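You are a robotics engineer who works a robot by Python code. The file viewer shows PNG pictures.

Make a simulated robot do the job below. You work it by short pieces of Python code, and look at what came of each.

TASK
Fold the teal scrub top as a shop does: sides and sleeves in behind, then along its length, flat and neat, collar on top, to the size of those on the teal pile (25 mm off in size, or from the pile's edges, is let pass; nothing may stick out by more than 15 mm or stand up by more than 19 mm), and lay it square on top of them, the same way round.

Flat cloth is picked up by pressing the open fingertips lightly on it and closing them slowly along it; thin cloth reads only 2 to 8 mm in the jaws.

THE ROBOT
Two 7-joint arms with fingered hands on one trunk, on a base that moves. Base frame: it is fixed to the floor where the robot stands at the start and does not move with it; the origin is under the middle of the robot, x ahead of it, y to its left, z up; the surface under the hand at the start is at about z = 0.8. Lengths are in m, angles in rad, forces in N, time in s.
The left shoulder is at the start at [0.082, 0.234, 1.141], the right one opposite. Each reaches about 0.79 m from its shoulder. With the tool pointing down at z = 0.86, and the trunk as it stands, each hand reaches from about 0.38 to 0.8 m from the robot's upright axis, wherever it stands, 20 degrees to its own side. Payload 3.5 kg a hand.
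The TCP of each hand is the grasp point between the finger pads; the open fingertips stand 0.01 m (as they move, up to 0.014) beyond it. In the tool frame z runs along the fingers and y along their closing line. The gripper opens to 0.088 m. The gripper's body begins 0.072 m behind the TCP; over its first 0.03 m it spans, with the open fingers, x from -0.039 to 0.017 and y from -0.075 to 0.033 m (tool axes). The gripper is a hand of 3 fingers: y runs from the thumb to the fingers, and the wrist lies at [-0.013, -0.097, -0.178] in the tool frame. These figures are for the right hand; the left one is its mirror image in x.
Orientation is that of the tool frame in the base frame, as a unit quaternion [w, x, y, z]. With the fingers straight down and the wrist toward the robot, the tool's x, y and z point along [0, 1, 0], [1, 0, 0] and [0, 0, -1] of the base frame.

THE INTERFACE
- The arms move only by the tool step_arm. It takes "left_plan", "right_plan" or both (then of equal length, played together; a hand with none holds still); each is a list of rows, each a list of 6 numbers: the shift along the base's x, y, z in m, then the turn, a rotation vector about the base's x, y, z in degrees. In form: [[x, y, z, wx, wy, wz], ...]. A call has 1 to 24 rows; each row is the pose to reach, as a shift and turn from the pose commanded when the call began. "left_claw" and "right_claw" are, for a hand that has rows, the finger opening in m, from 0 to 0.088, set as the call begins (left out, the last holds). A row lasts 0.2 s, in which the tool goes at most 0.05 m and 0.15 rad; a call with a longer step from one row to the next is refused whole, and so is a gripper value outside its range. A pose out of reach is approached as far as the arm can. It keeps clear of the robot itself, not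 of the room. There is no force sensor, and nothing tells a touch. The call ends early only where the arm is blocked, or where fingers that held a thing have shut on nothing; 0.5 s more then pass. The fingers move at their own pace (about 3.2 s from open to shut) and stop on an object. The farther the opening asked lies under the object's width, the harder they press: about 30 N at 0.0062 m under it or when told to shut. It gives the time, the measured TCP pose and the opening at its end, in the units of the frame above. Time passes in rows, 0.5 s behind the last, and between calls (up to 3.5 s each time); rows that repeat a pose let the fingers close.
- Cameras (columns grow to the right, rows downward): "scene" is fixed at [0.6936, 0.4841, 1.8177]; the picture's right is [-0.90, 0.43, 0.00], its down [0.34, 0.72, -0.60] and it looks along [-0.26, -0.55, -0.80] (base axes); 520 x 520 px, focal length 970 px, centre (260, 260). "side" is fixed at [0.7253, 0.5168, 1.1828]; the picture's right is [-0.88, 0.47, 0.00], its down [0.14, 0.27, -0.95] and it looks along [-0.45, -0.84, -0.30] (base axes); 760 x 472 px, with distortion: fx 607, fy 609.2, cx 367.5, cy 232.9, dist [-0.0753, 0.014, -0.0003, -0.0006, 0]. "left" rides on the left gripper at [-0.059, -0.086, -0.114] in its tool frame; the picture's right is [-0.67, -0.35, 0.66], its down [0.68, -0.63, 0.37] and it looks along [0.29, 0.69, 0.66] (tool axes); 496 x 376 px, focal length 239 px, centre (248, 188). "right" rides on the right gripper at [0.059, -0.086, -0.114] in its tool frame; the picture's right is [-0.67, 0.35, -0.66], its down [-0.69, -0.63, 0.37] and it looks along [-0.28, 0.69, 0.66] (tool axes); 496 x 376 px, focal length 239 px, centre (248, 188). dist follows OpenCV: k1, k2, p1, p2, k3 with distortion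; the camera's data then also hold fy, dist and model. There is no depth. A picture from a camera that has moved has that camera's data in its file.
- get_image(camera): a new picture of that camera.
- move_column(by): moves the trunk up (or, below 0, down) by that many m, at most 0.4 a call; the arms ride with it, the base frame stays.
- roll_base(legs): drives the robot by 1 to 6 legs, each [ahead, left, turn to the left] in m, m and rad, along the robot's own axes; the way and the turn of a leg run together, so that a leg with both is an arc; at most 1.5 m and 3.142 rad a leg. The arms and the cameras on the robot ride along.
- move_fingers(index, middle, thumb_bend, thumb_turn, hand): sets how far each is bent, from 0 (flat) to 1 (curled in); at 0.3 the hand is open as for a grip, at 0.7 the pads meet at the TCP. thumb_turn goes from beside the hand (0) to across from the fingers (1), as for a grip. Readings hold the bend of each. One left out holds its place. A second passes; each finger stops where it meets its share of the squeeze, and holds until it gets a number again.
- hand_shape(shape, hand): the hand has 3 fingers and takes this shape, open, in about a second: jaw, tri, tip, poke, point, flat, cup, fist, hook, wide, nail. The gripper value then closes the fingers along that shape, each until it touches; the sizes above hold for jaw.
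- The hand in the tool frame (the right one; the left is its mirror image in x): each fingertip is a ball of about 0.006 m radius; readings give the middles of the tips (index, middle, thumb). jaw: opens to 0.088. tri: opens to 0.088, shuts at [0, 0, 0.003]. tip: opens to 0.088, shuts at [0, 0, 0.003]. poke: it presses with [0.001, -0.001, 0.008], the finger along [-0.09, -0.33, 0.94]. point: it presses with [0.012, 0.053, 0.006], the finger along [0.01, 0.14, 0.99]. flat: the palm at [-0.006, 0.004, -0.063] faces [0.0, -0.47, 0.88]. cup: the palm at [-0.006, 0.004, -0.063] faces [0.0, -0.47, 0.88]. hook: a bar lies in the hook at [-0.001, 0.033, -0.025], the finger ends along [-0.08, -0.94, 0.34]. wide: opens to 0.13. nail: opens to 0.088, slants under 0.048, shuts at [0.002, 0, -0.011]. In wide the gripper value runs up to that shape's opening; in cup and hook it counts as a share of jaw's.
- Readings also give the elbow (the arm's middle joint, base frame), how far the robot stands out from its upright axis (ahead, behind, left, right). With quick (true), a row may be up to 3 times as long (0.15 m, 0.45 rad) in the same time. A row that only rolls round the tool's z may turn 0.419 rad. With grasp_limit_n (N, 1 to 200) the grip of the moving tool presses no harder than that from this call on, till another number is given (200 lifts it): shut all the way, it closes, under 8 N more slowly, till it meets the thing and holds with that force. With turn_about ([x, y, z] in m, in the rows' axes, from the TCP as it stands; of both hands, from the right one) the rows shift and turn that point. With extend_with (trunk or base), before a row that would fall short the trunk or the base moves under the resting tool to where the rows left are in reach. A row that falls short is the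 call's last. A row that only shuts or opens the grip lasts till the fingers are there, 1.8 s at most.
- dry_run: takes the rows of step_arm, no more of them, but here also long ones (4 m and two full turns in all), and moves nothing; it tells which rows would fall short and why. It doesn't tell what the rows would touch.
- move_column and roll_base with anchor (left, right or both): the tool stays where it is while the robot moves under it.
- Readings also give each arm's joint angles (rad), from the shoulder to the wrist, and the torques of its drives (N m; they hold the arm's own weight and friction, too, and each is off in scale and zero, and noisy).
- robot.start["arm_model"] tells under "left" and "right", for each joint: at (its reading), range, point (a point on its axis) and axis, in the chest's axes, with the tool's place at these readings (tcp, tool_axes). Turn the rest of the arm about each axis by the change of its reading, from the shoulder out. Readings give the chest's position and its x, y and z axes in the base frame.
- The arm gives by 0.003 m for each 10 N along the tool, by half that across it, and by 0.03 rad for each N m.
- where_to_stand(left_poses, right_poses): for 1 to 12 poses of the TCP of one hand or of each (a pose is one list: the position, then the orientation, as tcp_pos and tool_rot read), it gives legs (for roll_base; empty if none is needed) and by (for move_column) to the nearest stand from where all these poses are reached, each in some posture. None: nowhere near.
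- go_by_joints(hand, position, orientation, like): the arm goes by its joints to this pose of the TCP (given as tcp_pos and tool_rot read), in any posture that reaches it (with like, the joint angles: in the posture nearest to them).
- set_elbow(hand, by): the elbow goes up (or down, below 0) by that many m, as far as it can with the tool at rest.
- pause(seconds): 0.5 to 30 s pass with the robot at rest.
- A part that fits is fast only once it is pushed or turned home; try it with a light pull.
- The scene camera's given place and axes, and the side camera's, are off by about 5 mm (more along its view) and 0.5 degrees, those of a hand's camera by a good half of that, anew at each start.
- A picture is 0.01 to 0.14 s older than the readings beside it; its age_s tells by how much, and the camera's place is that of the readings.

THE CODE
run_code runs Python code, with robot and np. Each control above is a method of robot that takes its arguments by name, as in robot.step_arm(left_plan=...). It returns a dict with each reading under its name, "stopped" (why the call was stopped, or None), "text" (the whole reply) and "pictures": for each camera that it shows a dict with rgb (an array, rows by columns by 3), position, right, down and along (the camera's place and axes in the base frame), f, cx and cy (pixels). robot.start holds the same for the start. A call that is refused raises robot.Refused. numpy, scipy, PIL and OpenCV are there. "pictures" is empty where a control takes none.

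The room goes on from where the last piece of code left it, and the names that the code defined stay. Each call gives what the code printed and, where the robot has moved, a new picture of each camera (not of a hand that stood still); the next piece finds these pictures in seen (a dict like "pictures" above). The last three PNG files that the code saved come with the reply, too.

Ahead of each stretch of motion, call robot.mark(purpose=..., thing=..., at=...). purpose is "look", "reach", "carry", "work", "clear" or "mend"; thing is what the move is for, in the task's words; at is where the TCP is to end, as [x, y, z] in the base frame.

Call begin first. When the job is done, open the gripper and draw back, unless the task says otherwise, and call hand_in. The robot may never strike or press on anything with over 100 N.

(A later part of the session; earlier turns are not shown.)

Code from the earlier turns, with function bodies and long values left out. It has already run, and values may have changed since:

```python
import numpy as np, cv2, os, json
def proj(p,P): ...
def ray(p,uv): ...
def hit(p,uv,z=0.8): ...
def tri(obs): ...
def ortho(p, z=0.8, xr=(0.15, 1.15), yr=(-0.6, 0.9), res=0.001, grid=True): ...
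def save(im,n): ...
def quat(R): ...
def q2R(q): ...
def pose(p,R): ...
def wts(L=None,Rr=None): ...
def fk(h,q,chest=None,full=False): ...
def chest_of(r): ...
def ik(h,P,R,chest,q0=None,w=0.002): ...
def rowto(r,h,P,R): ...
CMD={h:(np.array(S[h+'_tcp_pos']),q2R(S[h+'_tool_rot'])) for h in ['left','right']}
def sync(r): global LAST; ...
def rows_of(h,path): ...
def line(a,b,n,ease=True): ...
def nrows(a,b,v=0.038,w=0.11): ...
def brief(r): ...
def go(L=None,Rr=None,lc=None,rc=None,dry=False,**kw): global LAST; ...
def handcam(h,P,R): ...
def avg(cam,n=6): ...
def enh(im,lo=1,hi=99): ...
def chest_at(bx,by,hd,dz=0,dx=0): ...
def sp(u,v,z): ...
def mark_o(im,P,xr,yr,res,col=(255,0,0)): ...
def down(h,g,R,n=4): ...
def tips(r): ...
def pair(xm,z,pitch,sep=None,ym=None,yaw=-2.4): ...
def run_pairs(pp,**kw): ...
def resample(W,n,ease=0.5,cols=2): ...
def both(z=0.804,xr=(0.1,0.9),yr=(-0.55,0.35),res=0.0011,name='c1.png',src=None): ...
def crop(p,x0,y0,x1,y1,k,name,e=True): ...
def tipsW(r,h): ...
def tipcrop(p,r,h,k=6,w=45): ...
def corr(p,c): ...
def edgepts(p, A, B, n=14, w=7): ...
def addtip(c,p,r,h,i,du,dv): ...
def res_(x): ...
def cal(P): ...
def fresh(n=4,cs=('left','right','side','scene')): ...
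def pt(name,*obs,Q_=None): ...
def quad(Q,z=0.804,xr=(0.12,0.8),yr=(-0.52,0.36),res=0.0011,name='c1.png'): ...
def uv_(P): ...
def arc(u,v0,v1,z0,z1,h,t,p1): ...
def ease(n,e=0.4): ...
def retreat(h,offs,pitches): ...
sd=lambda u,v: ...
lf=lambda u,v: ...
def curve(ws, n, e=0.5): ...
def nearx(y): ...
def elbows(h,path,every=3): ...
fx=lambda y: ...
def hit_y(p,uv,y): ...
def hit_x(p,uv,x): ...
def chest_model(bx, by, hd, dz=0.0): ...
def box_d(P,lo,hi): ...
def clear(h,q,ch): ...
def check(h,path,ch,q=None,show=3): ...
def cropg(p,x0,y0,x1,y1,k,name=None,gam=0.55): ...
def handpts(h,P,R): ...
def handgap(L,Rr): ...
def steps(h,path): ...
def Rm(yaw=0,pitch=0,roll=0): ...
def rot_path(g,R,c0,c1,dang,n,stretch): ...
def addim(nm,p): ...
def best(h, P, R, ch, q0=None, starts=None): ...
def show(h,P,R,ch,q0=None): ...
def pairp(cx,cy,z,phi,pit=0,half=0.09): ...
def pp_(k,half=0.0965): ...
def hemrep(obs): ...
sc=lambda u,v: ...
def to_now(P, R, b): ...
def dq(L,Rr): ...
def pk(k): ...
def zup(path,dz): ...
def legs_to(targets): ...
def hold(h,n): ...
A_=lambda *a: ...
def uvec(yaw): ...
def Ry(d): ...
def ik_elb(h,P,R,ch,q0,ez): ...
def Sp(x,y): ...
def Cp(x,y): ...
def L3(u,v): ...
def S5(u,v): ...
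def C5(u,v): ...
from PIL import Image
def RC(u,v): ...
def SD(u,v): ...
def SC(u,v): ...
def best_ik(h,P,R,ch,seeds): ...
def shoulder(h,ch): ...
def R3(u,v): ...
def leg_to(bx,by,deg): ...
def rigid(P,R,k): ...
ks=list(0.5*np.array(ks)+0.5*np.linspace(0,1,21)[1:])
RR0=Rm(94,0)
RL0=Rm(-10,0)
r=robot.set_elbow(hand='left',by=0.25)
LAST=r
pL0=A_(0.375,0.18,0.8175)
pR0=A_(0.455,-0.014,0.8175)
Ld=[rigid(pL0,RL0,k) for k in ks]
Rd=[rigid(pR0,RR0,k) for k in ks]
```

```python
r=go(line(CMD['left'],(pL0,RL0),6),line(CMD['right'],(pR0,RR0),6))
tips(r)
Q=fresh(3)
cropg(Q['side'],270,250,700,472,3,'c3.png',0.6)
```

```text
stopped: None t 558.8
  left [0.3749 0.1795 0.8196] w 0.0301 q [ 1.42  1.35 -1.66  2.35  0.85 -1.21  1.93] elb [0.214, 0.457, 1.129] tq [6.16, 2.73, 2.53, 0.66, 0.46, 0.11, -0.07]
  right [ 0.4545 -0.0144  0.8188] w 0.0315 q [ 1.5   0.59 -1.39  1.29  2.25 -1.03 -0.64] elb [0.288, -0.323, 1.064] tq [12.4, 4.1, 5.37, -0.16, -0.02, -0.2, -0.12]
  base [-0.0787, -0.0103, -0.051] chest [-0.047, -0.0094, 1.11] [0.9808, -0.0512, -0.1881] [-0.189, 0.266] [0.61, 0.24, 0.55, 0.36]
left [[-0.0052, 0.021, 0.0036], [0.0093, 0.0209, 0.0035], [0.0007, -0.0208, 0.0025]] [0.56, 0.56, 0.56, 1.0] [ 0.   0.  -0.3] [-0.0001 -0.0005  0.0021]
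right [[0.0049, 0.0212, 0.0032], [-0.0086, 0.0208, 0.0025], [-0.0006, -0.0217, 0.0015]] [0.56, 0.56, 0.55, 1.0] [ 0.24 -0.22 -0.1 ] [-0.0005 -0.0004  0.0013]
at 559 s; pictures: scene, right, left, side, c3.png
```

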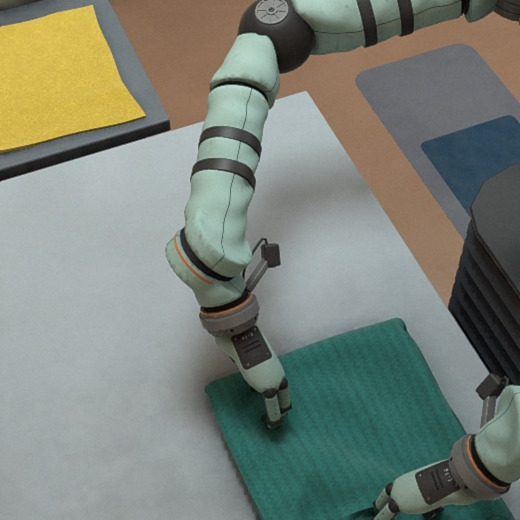

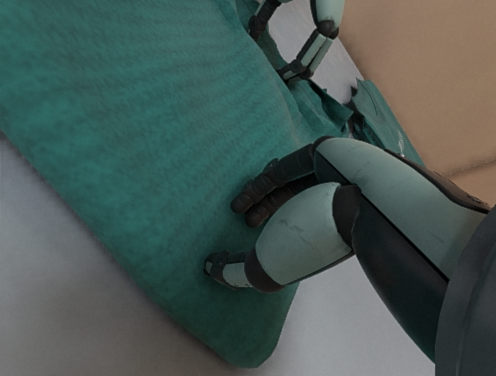

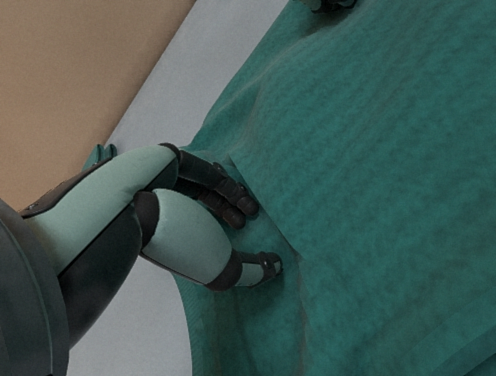

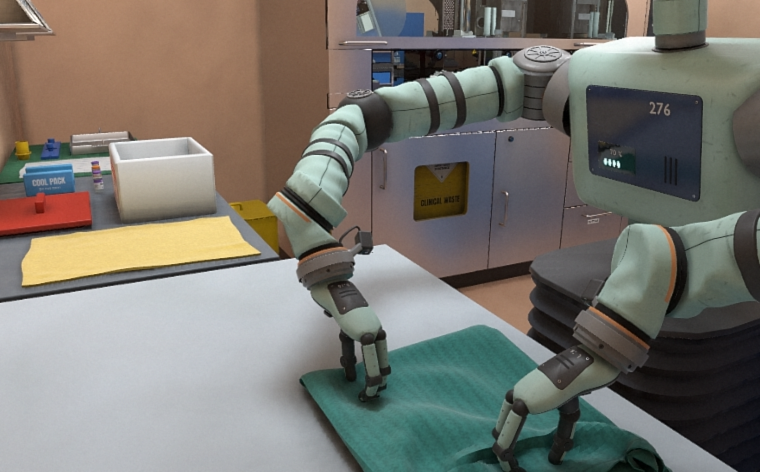

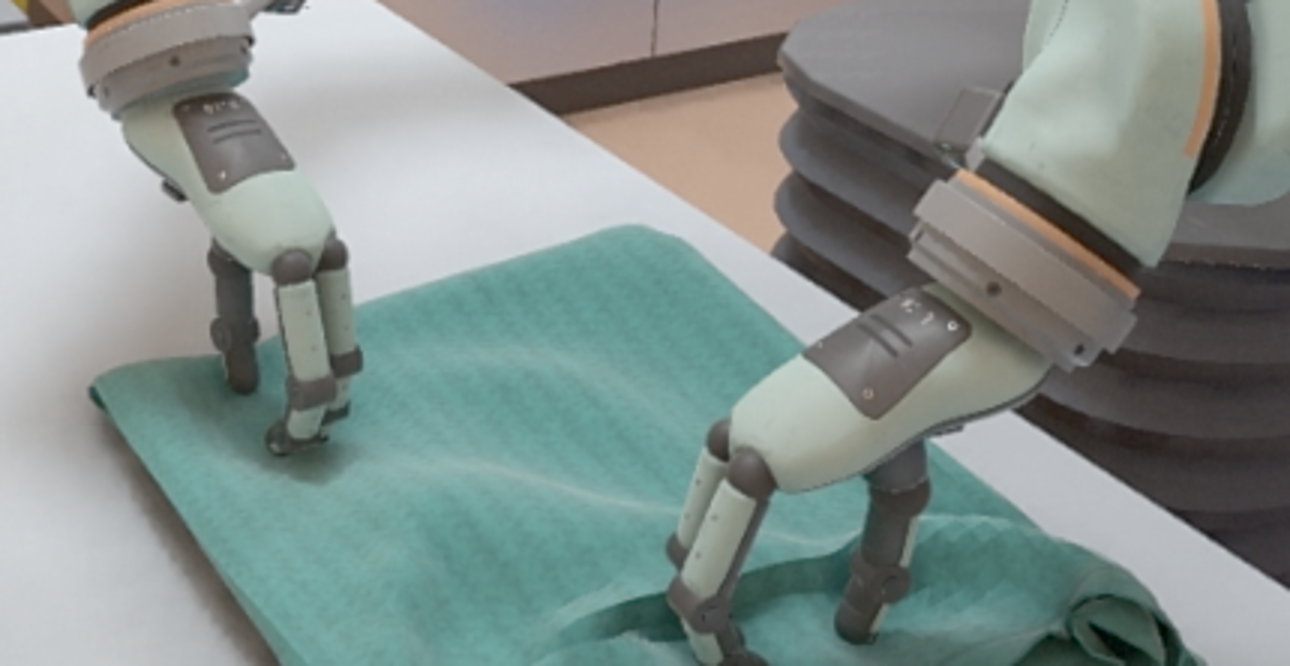

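```python
robot.mark(purpose='work',thing='folded scrub top (turn it so the collar points away)',at=[0.509,0.091,0.818])
Ld=[rigid(pL0+A_(0,0,0.0006),RL0,k) for k in ks]; Rd=[rigid(pR0,RR0,k) for k in ks]
print(dq(Ld,Rd))
r=go(Ld[:8],Rd[:8]); tips(r)
Q=fresh(3)
quad(Q,0.815,(0.15,0.68),(-0.2,0.38),0.0008,'c1.png')
print(ks[7]*74)
```

```text
every row is in reach
stopped: None t 561.7
  left [0.4292 0.1577 0.8193] w 0.0216 q [ 1.58  1.3  -1.78  2.06  0.99 -0.62  1.12] elb [0.232, 0.439, 1.148] tq [8.97, 3.17, 3.78, -0.65, 0.01, -0.15, -0.04]
  right [ 0.4107 -0.0506  0.8192] w 0.0295 q [ 1.64  0.84 -1.69  1.8   1.53 -0.57  0.33] elb [0.271, -0.382, 1.12] tq [11.44, 3.81, 5.16, 0.08, 0.13, -0.12, -0.12]
  base [-0.0787, -0.0103, -0.051] chest [-0.0461, -0.0096, 1.1091] [0.9805, -0.0512, -0.1897] [-0.189, 0.266] [0.54, 0.24, 0.54, 0.42]
left [[-0.0054, 0.0137, 0.0034], [0.0093, 0.0155, 0.0031], [-0.0004, -0.0141, 0.0013]] [0.64, 0.61, 0.6, 1.0] [-0.   -0.26  0.05] [-0.0002 -0.0009  0.0012]
right [[0.0049, 0.0212, 0.0032], [-0.0086, 0.0208, 0.0025], [0.0, -0.0225, 0.0032]] [0.56, 0.56, 0.57, 1.0] [ 0.07 -0.25  0.04] [ 0.0002 -0.0002  0.0017]
27.583185604063473
at 562 s; pictures: scene, right, left, side, c1.png
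```

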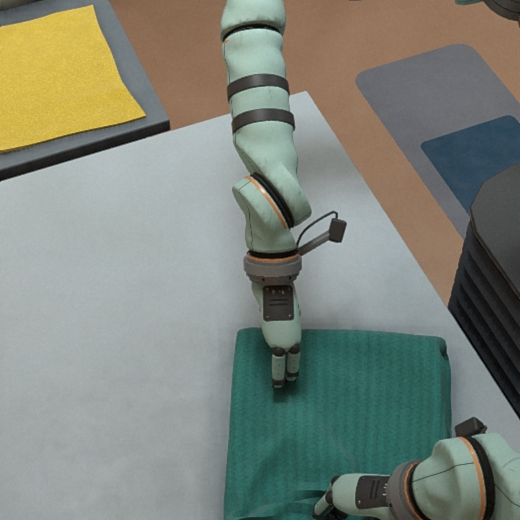

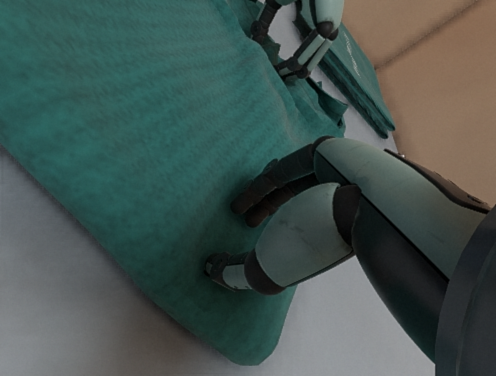

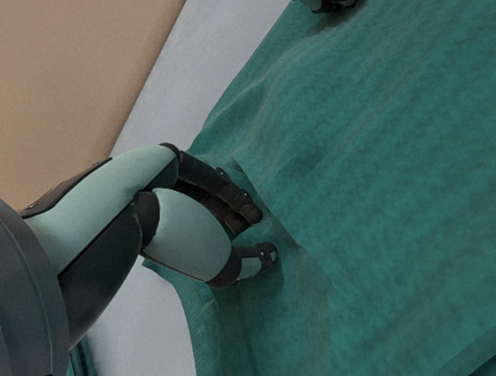

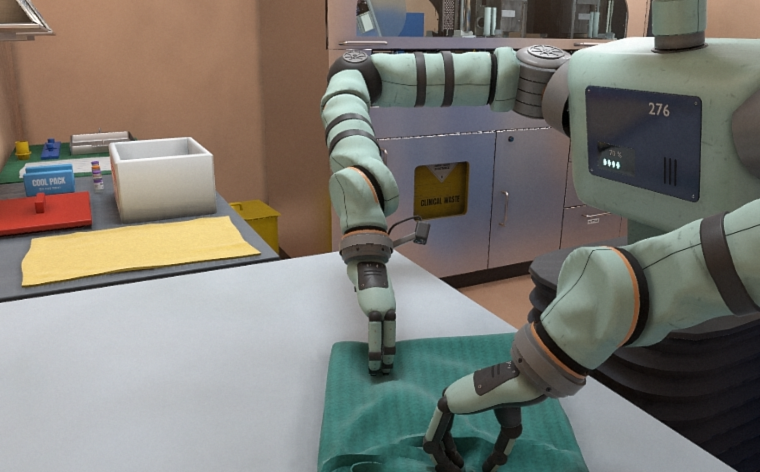

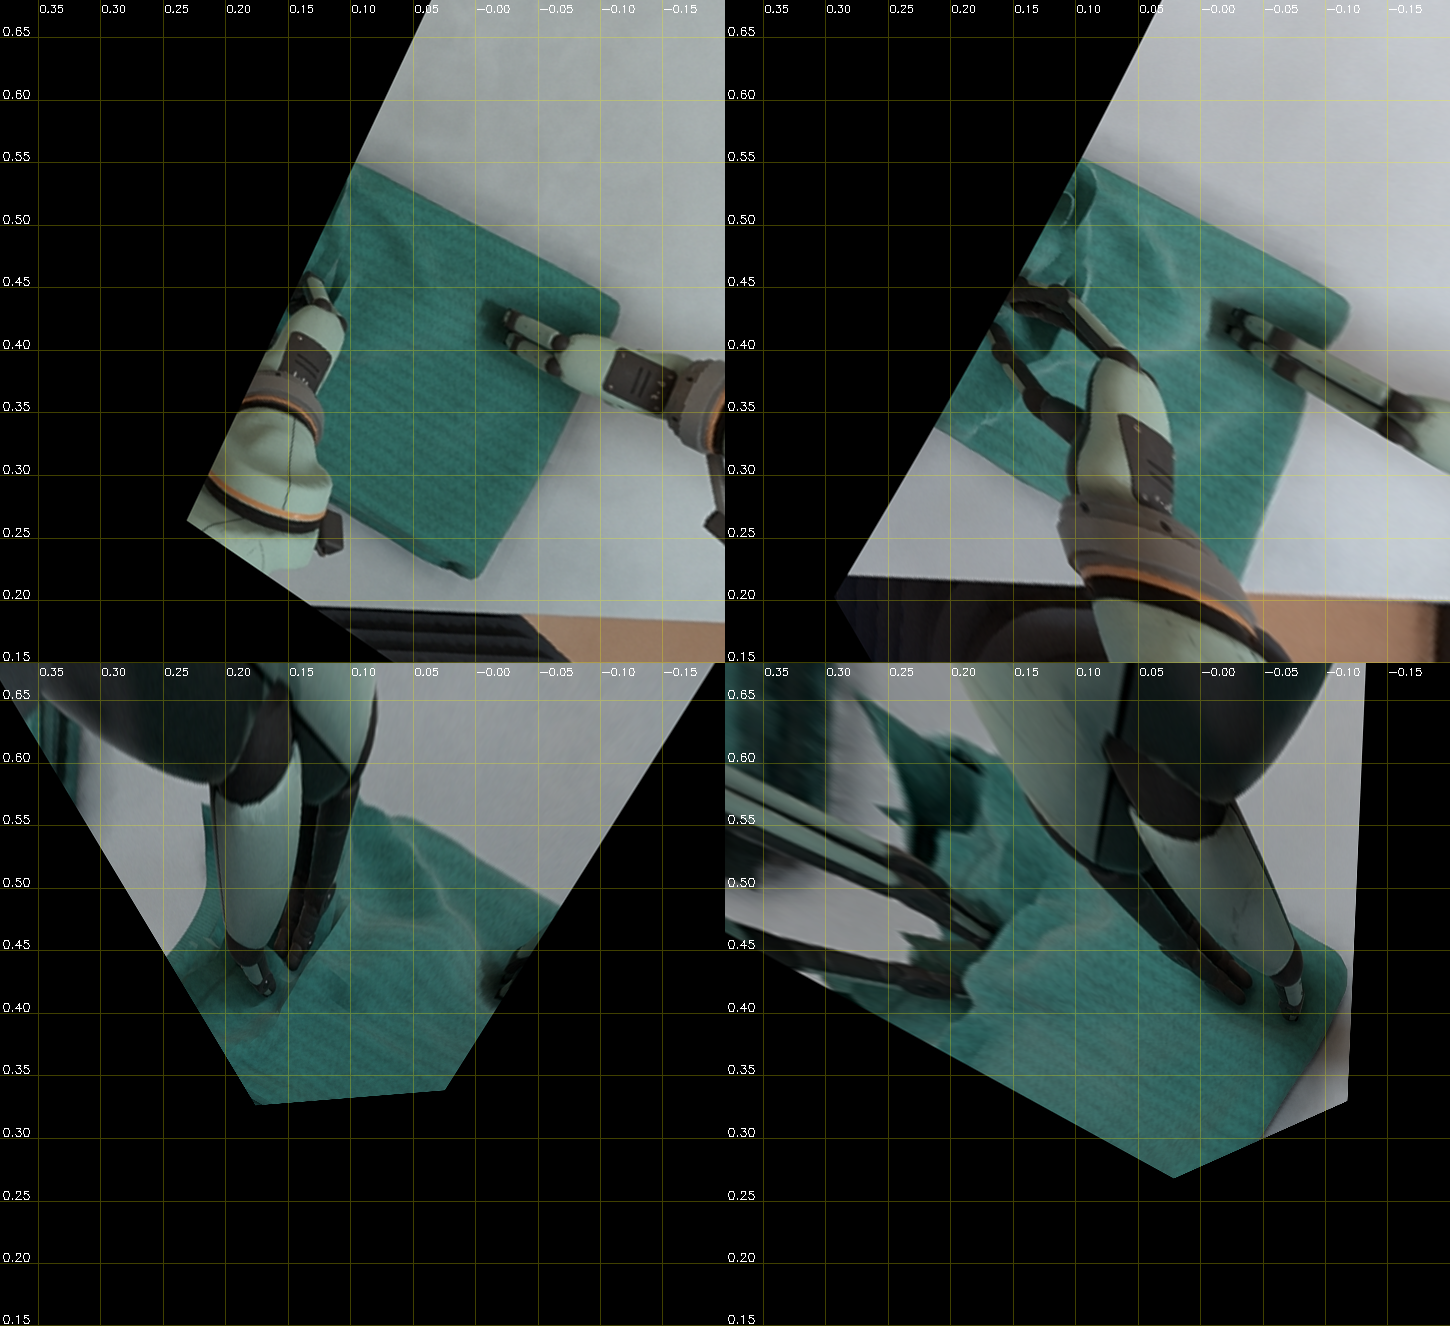

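```python
r=go(Ld[8:],Rd[8:]); tips(r)
Q=fresh(3)
quad(Q,0.815,(0.15,0.7),(-0.2,0.38),0.0008,'c1.png')
cropg(Q['right'],220,0,420,200,6,'c2.png',0.55)
```

```text
stopped: None t 565.0
  left [0.5086 0.0909 0.8199] w 0.02 q [ 1.51  0.92 -1.54  1.33  2.44 -0.91 -0.78] elb [0.295, 0.355, 1.098] tq [12.01, 3.51, 4.18, -0.61, 0.06, 0.2, -0.07]
  right [ 0.3439 -0.0397  0.819 ] w 0.0169 q [ 1.48  0.73 -1.54  2.18  1.03 -1.54  2.02] elb [0.276, -0.363, 1.069] tq [10.24, 2.63, 5.47, 1.21, 0.01, -0.03, 0.0]
  base [-0.0787, -0.0103, -0.051] chest [-0.0462, -0.0098, 1.1089] [0.9805, -0.0511, -0.1898] [-0.189, 0.266] [0.63, 0.24, 0.46, 0.4]
left [[-0.0054, 0.0137, 0.0034], [0.0091, 0.0151, 0.0033], [-0.0009, -0.0163, 0.0023]] [0.64, 0.62, 0.61, 1.0] [0.11 0.01 0.07] [-0.     -0.0005  0.0018]
right [[0.005, 0.0142, 0.0035], [-0.0087, 0.0136, 0.0034], [0.0007, -0.0131, 0.002]] [0.63, 0.63, 0.62, 1.0] [ 0.22 -0.29 -0.05] [-0.0003 -0.0007  0.0015]
at 565 s; pictures: scene, right, left, side, c1.png, c2.png
```

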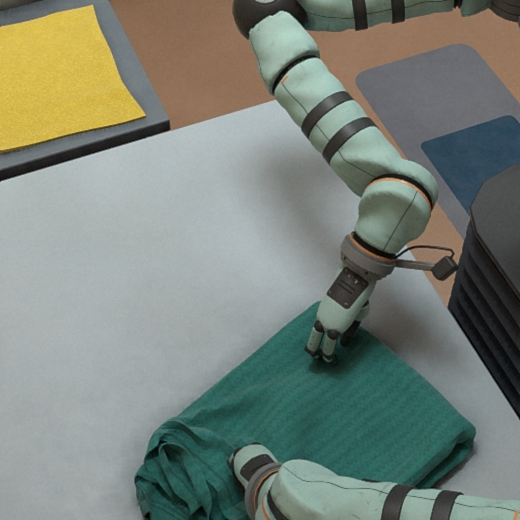

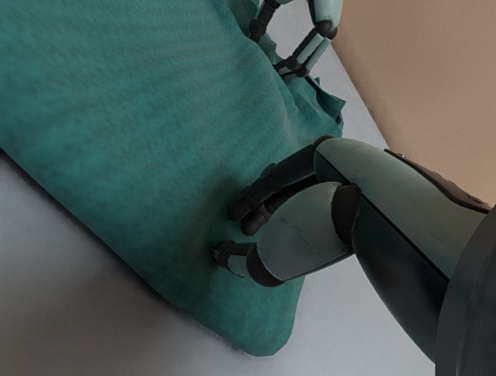

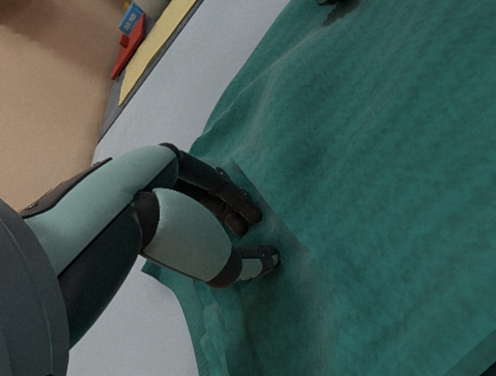

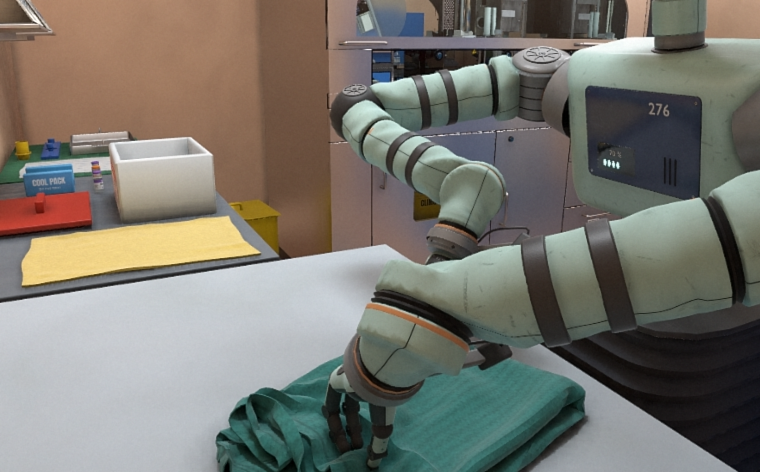

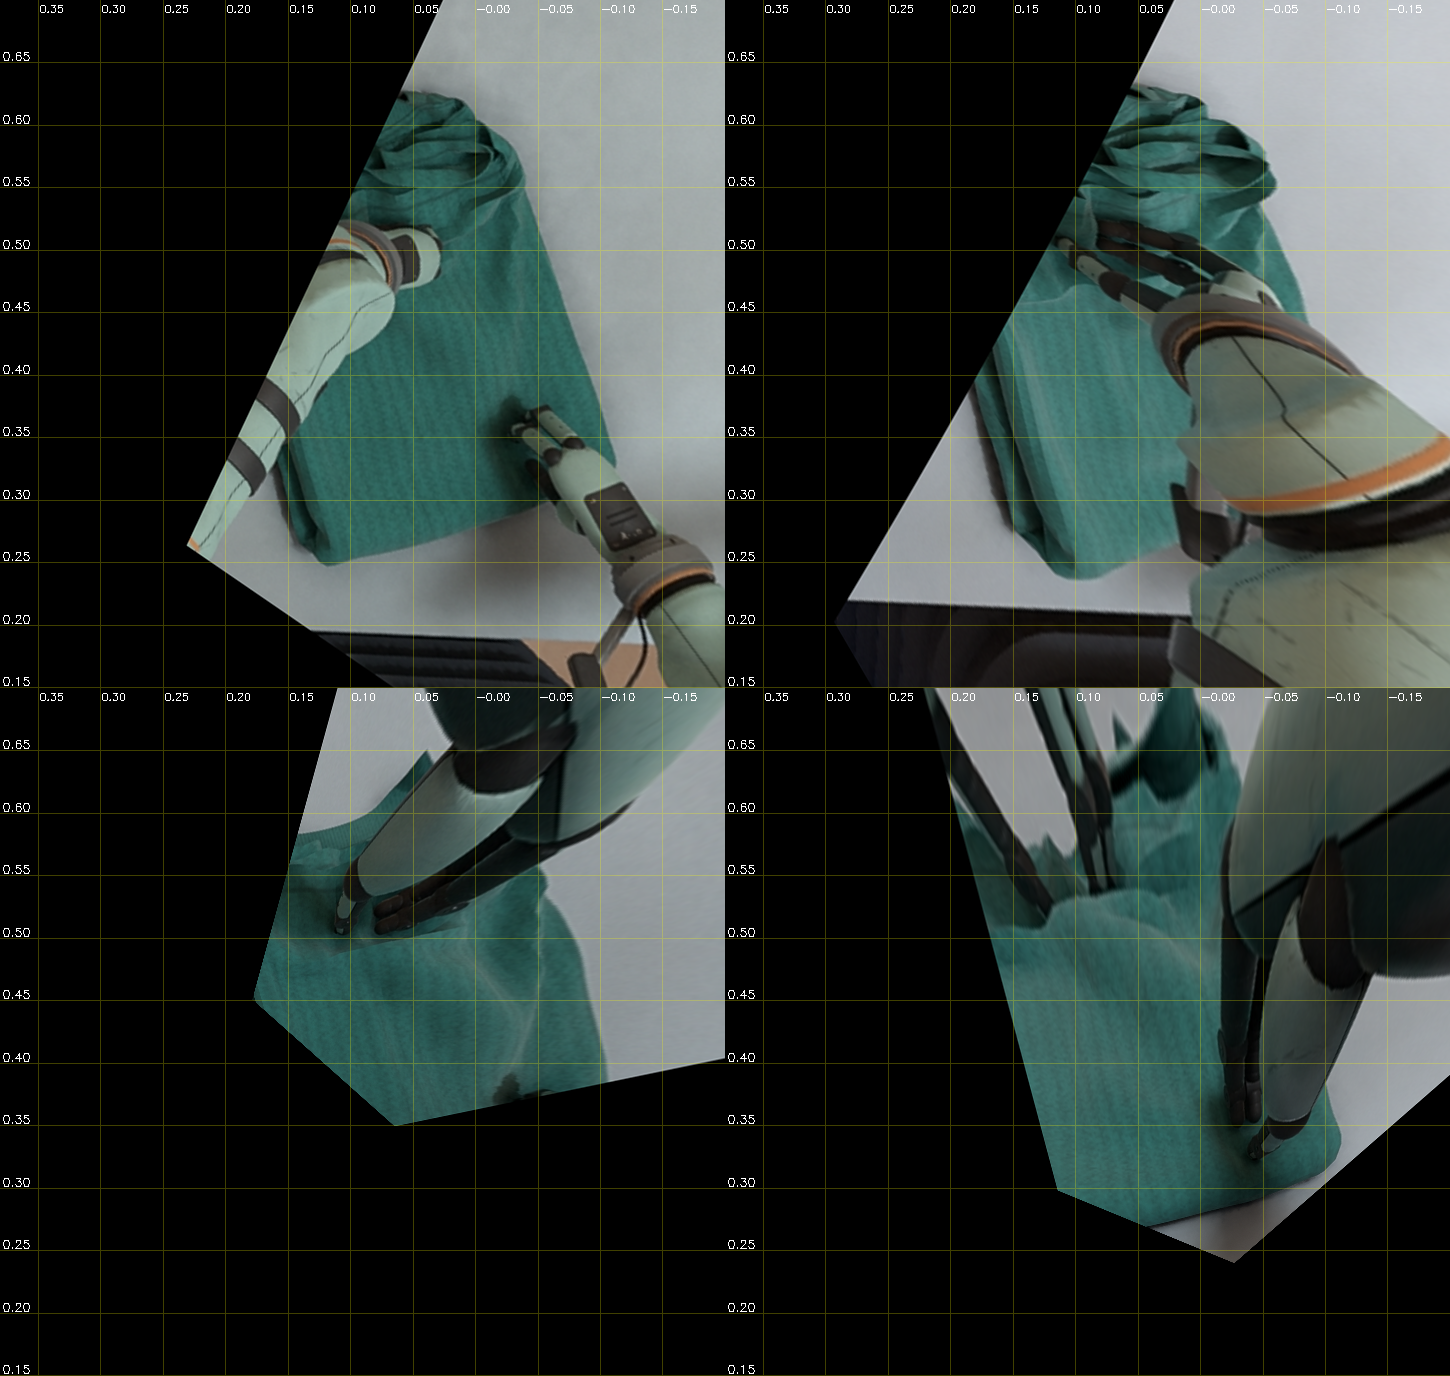

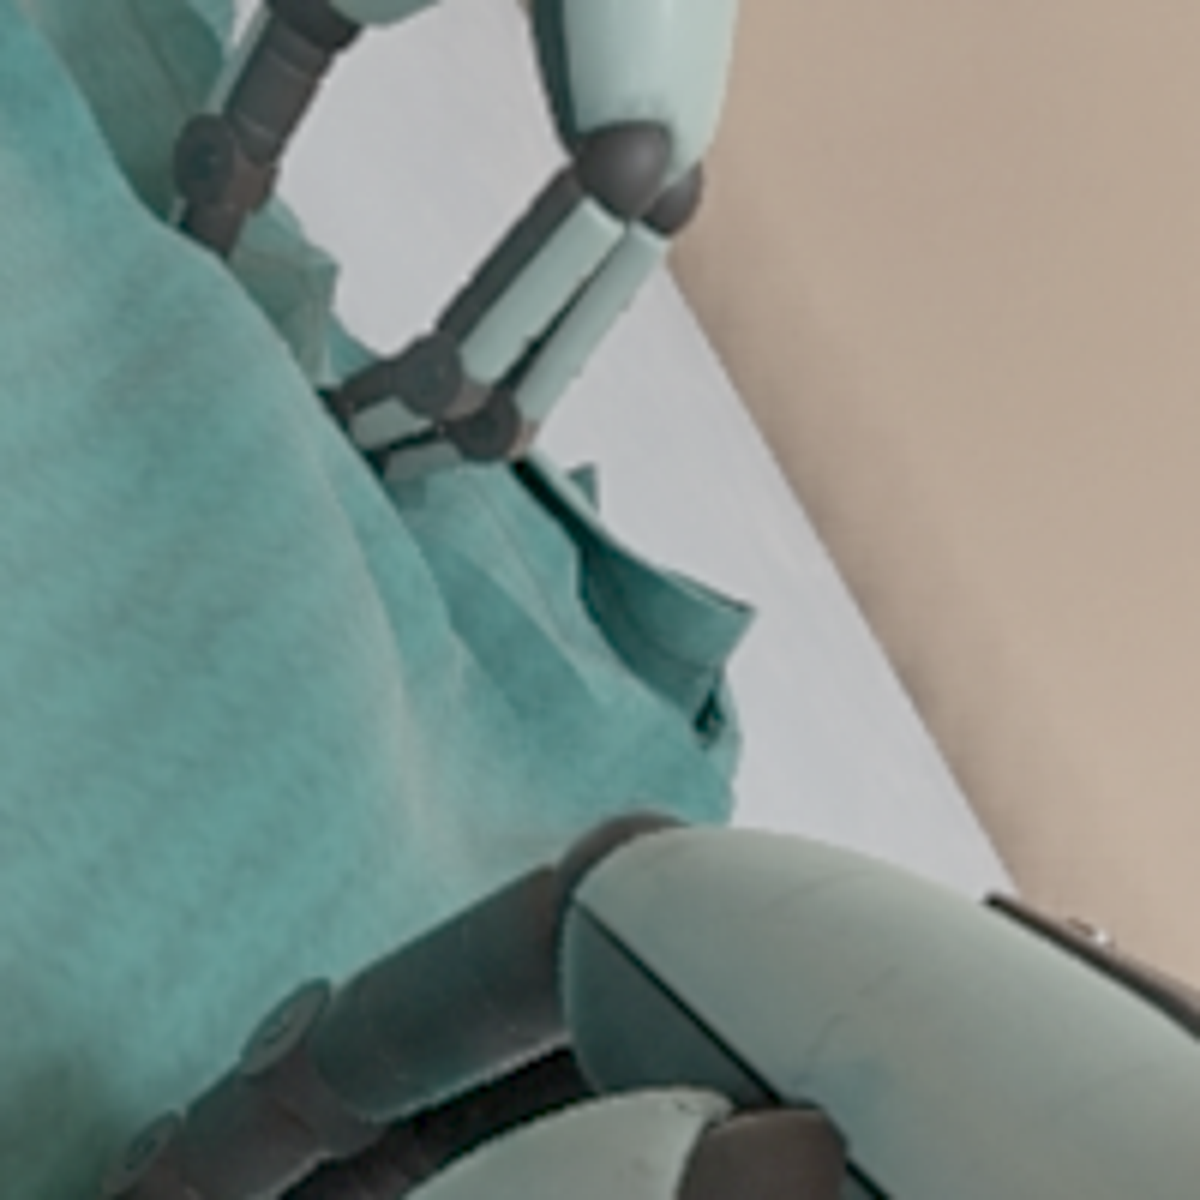

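```python
robot.mark(purpose='reach',thing='collar end of the folded scrub top',at=[0.548,0.178,0.82])
pL=CMD['left'][0]; pR=CMD['right'][0]
Lh_=curve([CMD['left'],(pL+A_(0,0.002,0.035),Rm(-82,0)),(A_(0.49,0.17,0.90),Rm(-45,0)),(A_(0.49,0.215,0.915),Rm(-8,0))],14,0.3)
Rh_=curve([CMD['right'],(pR+A_(0.002,0,0.035),Rm(20,0)),(A_(0.42,-0.055,0.90),Rm(18,0)),(A_(0.50,-0.06,0.915),Rm(16,0))],14,0.3)
ok=dq(Lh_,Rh_); print(ok); print(steps('left',Lh_),steps('right',Rh_)); handgap(Lh_[::3],Rh_[::3])
check('left',Lh_,chest_of(LAST),show=5); check('right',Rh_,chest_of(LAST),show=5)
```

```text
every row is in reach
left 14 max step 0.026 0.115
right 14 max step 0.02 0.007
True True
hand gap [0.116 0.127 0.144 0.163 0.149]
   left [0.51 0.09 0.84] err 0.0 0.0 elb [0.29 0.36 1.11] clr [0.1  0.09 0.36 0.12] q [ 1.6  0.9 -1.5  1.4  2.5 -0.9 -0.7]
   left [0.49 0.15 0.89] err 0.0 0.0 elb [0.25 0.41 1.19] clr [0.11 0.14 0.31 0.13] q [ 1.8  1.2 -1.8  1.7  2.1 -0.6 -0.1]
   left [0.49 0.2  0.91] err 0.0 0.0 elb [0.22 0.43 1.22] clr [0.11 0.16 0.29 0.14] q [ 2.   1.3 -2.   1.9  1.4 -0.7  1. ]
   left [0.49 0.22 0.91] err 0.0 0.0 elb [0.22 0.43 1.22] clr [0.11 0.16 0.29 0.14] q [ 2.   1.3 -2.   2.   1.3 -0.8  1.5]
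left worst clear (cab,tab,wall,body) [0.1  0.09 0.29 0.12] maxerr 0.0
   right [ 0.34 -0.04  0.83] err 0.0 0.0 elb [ 0.28 -0.36  1.08] clr [0.44 0.08 0.79 0.1 ] q [ 1.5  0.7 -1.5  2.2  1.1 -1.5  2. ]
   right [ 0.38 -0.05  0.88] err 0.0 0.0 elb [ 0.28 -0.37  1.12] clr [0.47 0.13 0.8  0.11] q [ 1.6  0.8 -1.4  2.1  1.3 -1.5  1.9]
   right [ 0.46 -0.06  0.91] err 0.0 0.0 elb [ 0.28 -0.37  1.13] clr [0.52 0.16 0.81 0.1 ] q [ 1.7  0.8 -1.4  1.8  1.3 -1.4  1.6]
   right [ 0.5  -0.06  0.92] err 0.0 0.0 elb [ 0.28 -0.35  1.13] clr [0.54 0.16 0.81 0.1 ] q [ 1.7  0.8 -1.4  1.7  1.4 -1.3  1.5]
right worst clear (cab,tab,wall,body) [0.44 0.08 0.79 0.1 ] maxerr 0.0
at 565 s; pictures: scene, side
```

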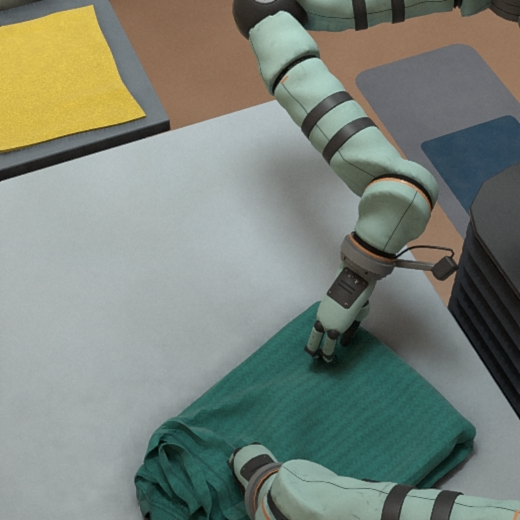

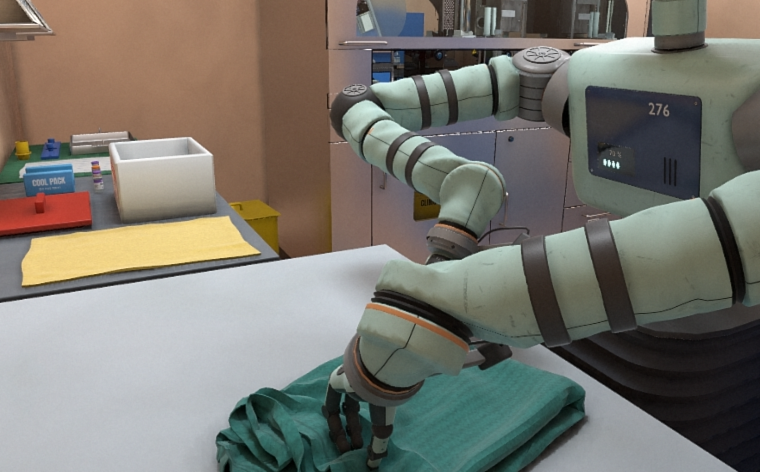

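```python
r=go(Lh_,Rh_,lc=0.04,rc=0.04)
Q=fresh(5)
quad(Q,0.82,(0.2,0.7),(-0.18,0.32),0.0007,'c1.png')
cropg(Q['side'],190,320,610,472,3.5,'c2.png',0.55)
cropg(Q['scene'],120,380,340,520,6,'c3.png',0.55)
```

```text
stopped: None t 568.5
  left [0.4899 0.2145 0.9151] w 0.0389 q [ 2.07  1.34 -2.11  1.99  1.28 -0.8   1.49] elb [0.219, 0.423, 1.235] tq [9.64, 0.79, 5.0, -1.62, -0.05, -0.02, 0.02]
  right [ 0.5001 -0.0602  0.9153] w 0.037 q [ 1.67  0.77 -1.38  1.7   1.39 -1.3   1.48] elb [0.282, -0.357, 1.13] tq [13.69, 4.03, 7.05, -0.43, -0.21, -0.08, -0.05]
  base [-0.0787, -0.0103, -0.051] chest [-0.045, -0.0093, 1.1083] [0.9802, -0.0512, -0.1914] [-0.189, 0.266] [0.64, 0.24, 0.53, 0.39]
Traceback (most recent call last):
  File "code219", line 5, in <module>
    cropg(Q['side'],190,320,610,472,3.5,'c2.png',0.55)
    ~~~~~^^^^^^^^^^^^^^^^^^^^^^^^^^^^^^^^^^^^^^^^^^^^^
  File "code58", line 4, in cropg
    im=Image.fromarray(im).resize(((x1-x0)*k,(y1-y0)*k),Image.BICUBIC)
TypeError: 'float' object cannot be interpreted as an integer
at 568 s; pictures: scene, right, left, side, c1.png
```

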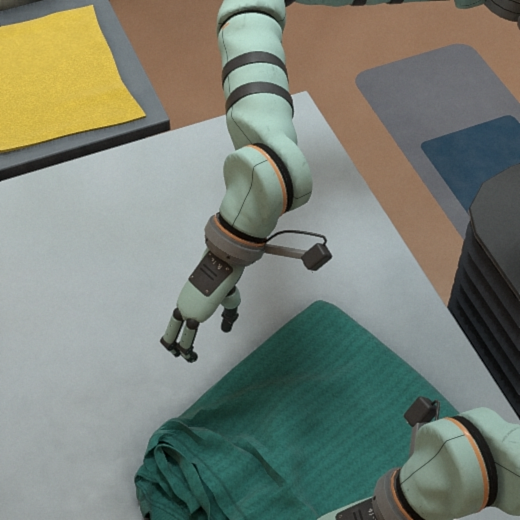

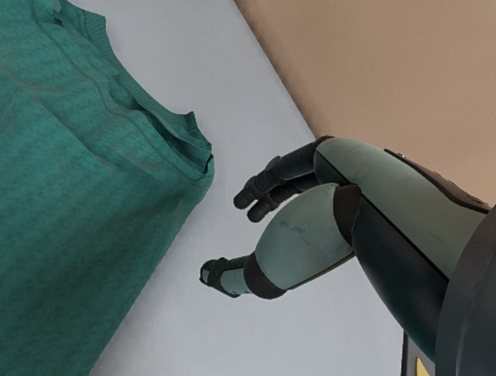

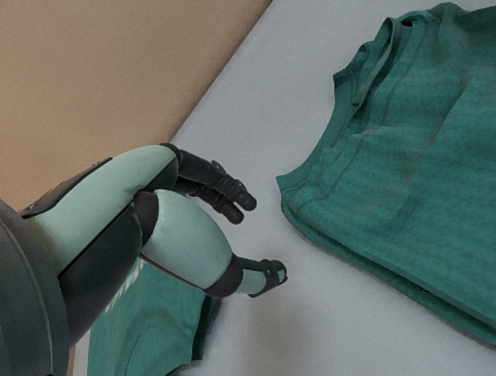

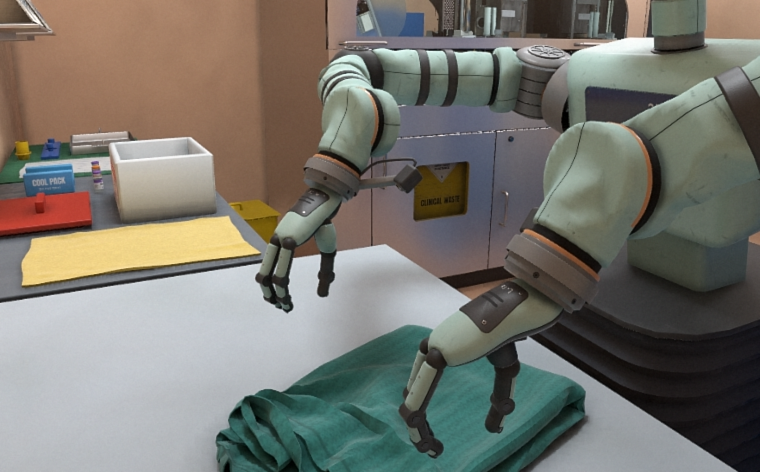

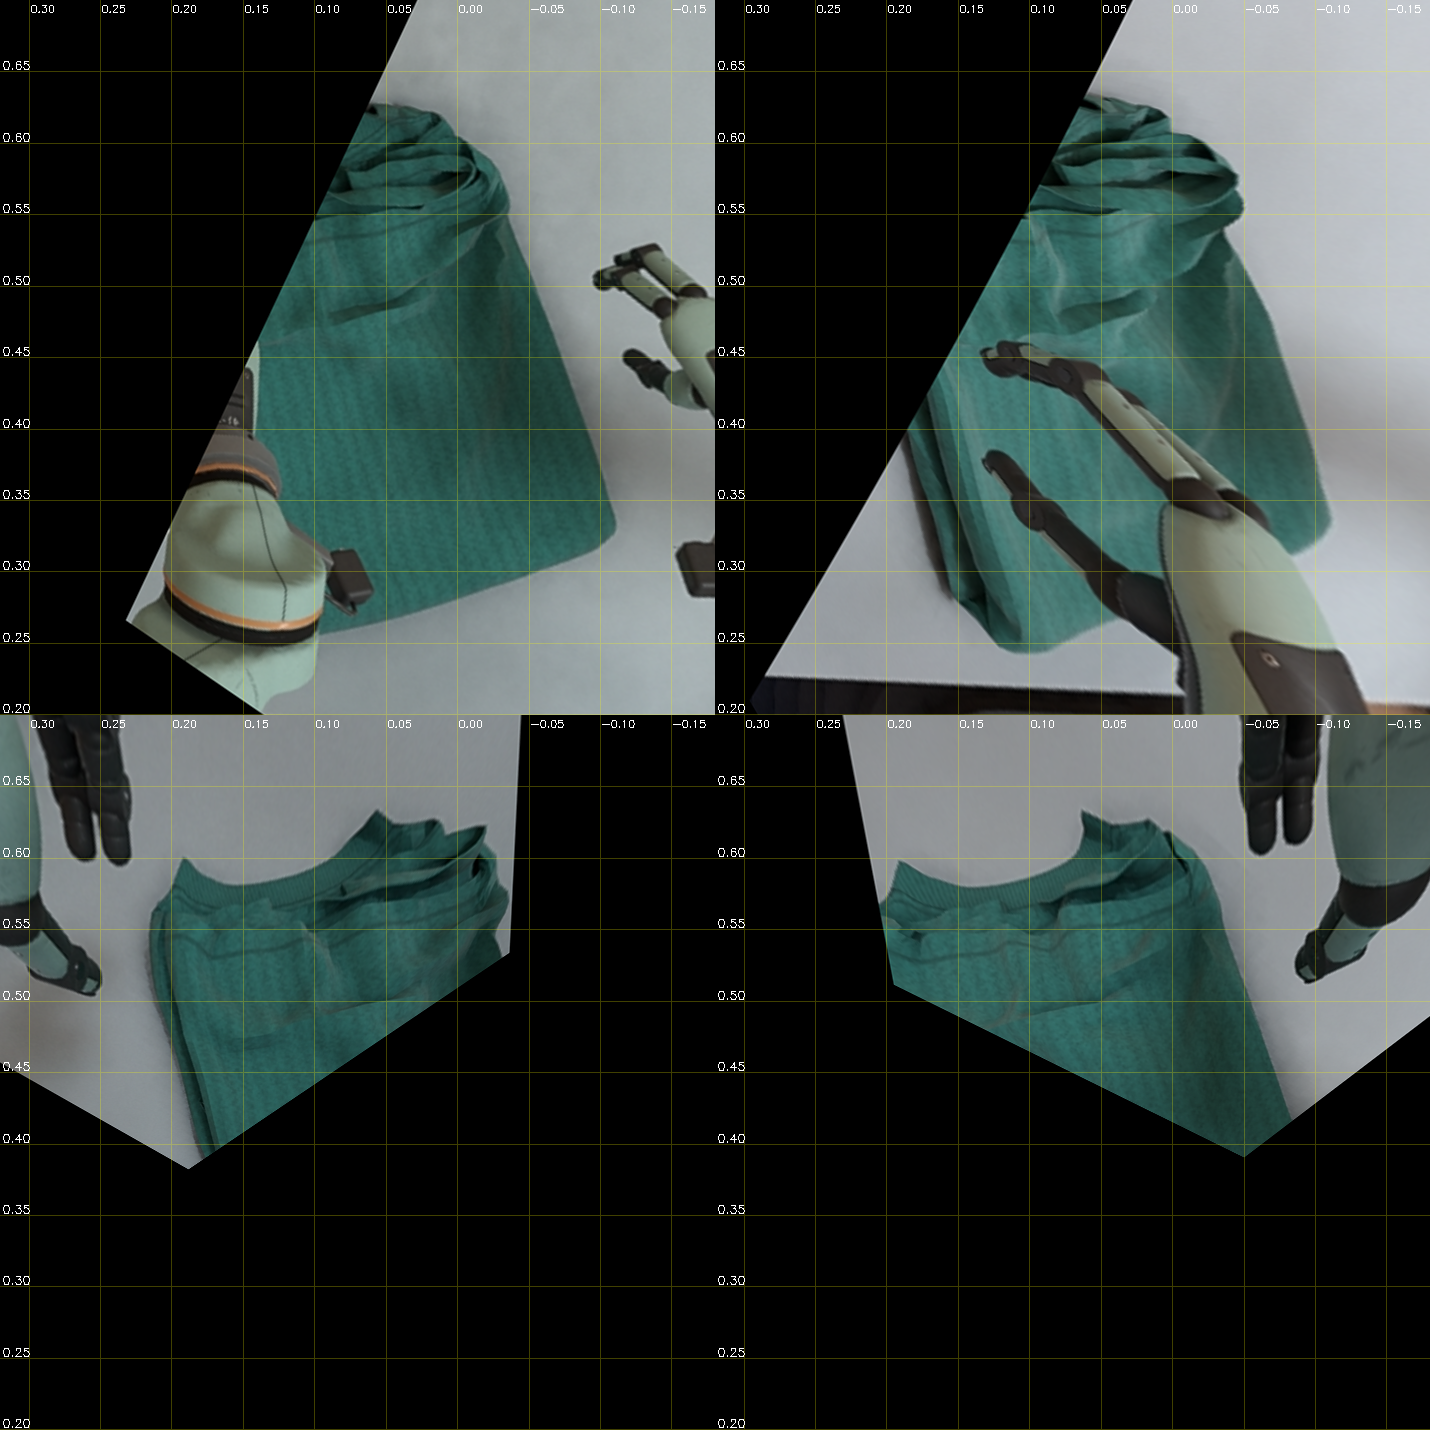

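```python
cropg(Q['side'],200,370,400,472,7,'c2.png',0.55)
cropg(Q['scene'],125,400,285,520,8,'c3.png',0.55)
a_=cropg(Q['left'],266,0,496,300,4,None,0.5); b_=cropg(Q['right'],0,0,230,300,4,None,0.5)
Image.fromarray(np.hstack([np.array(a_),np.array(b_)])).save('c1.png')
```

```text
at 568 s; pictures: c2.png, c3.png, c1.png
```

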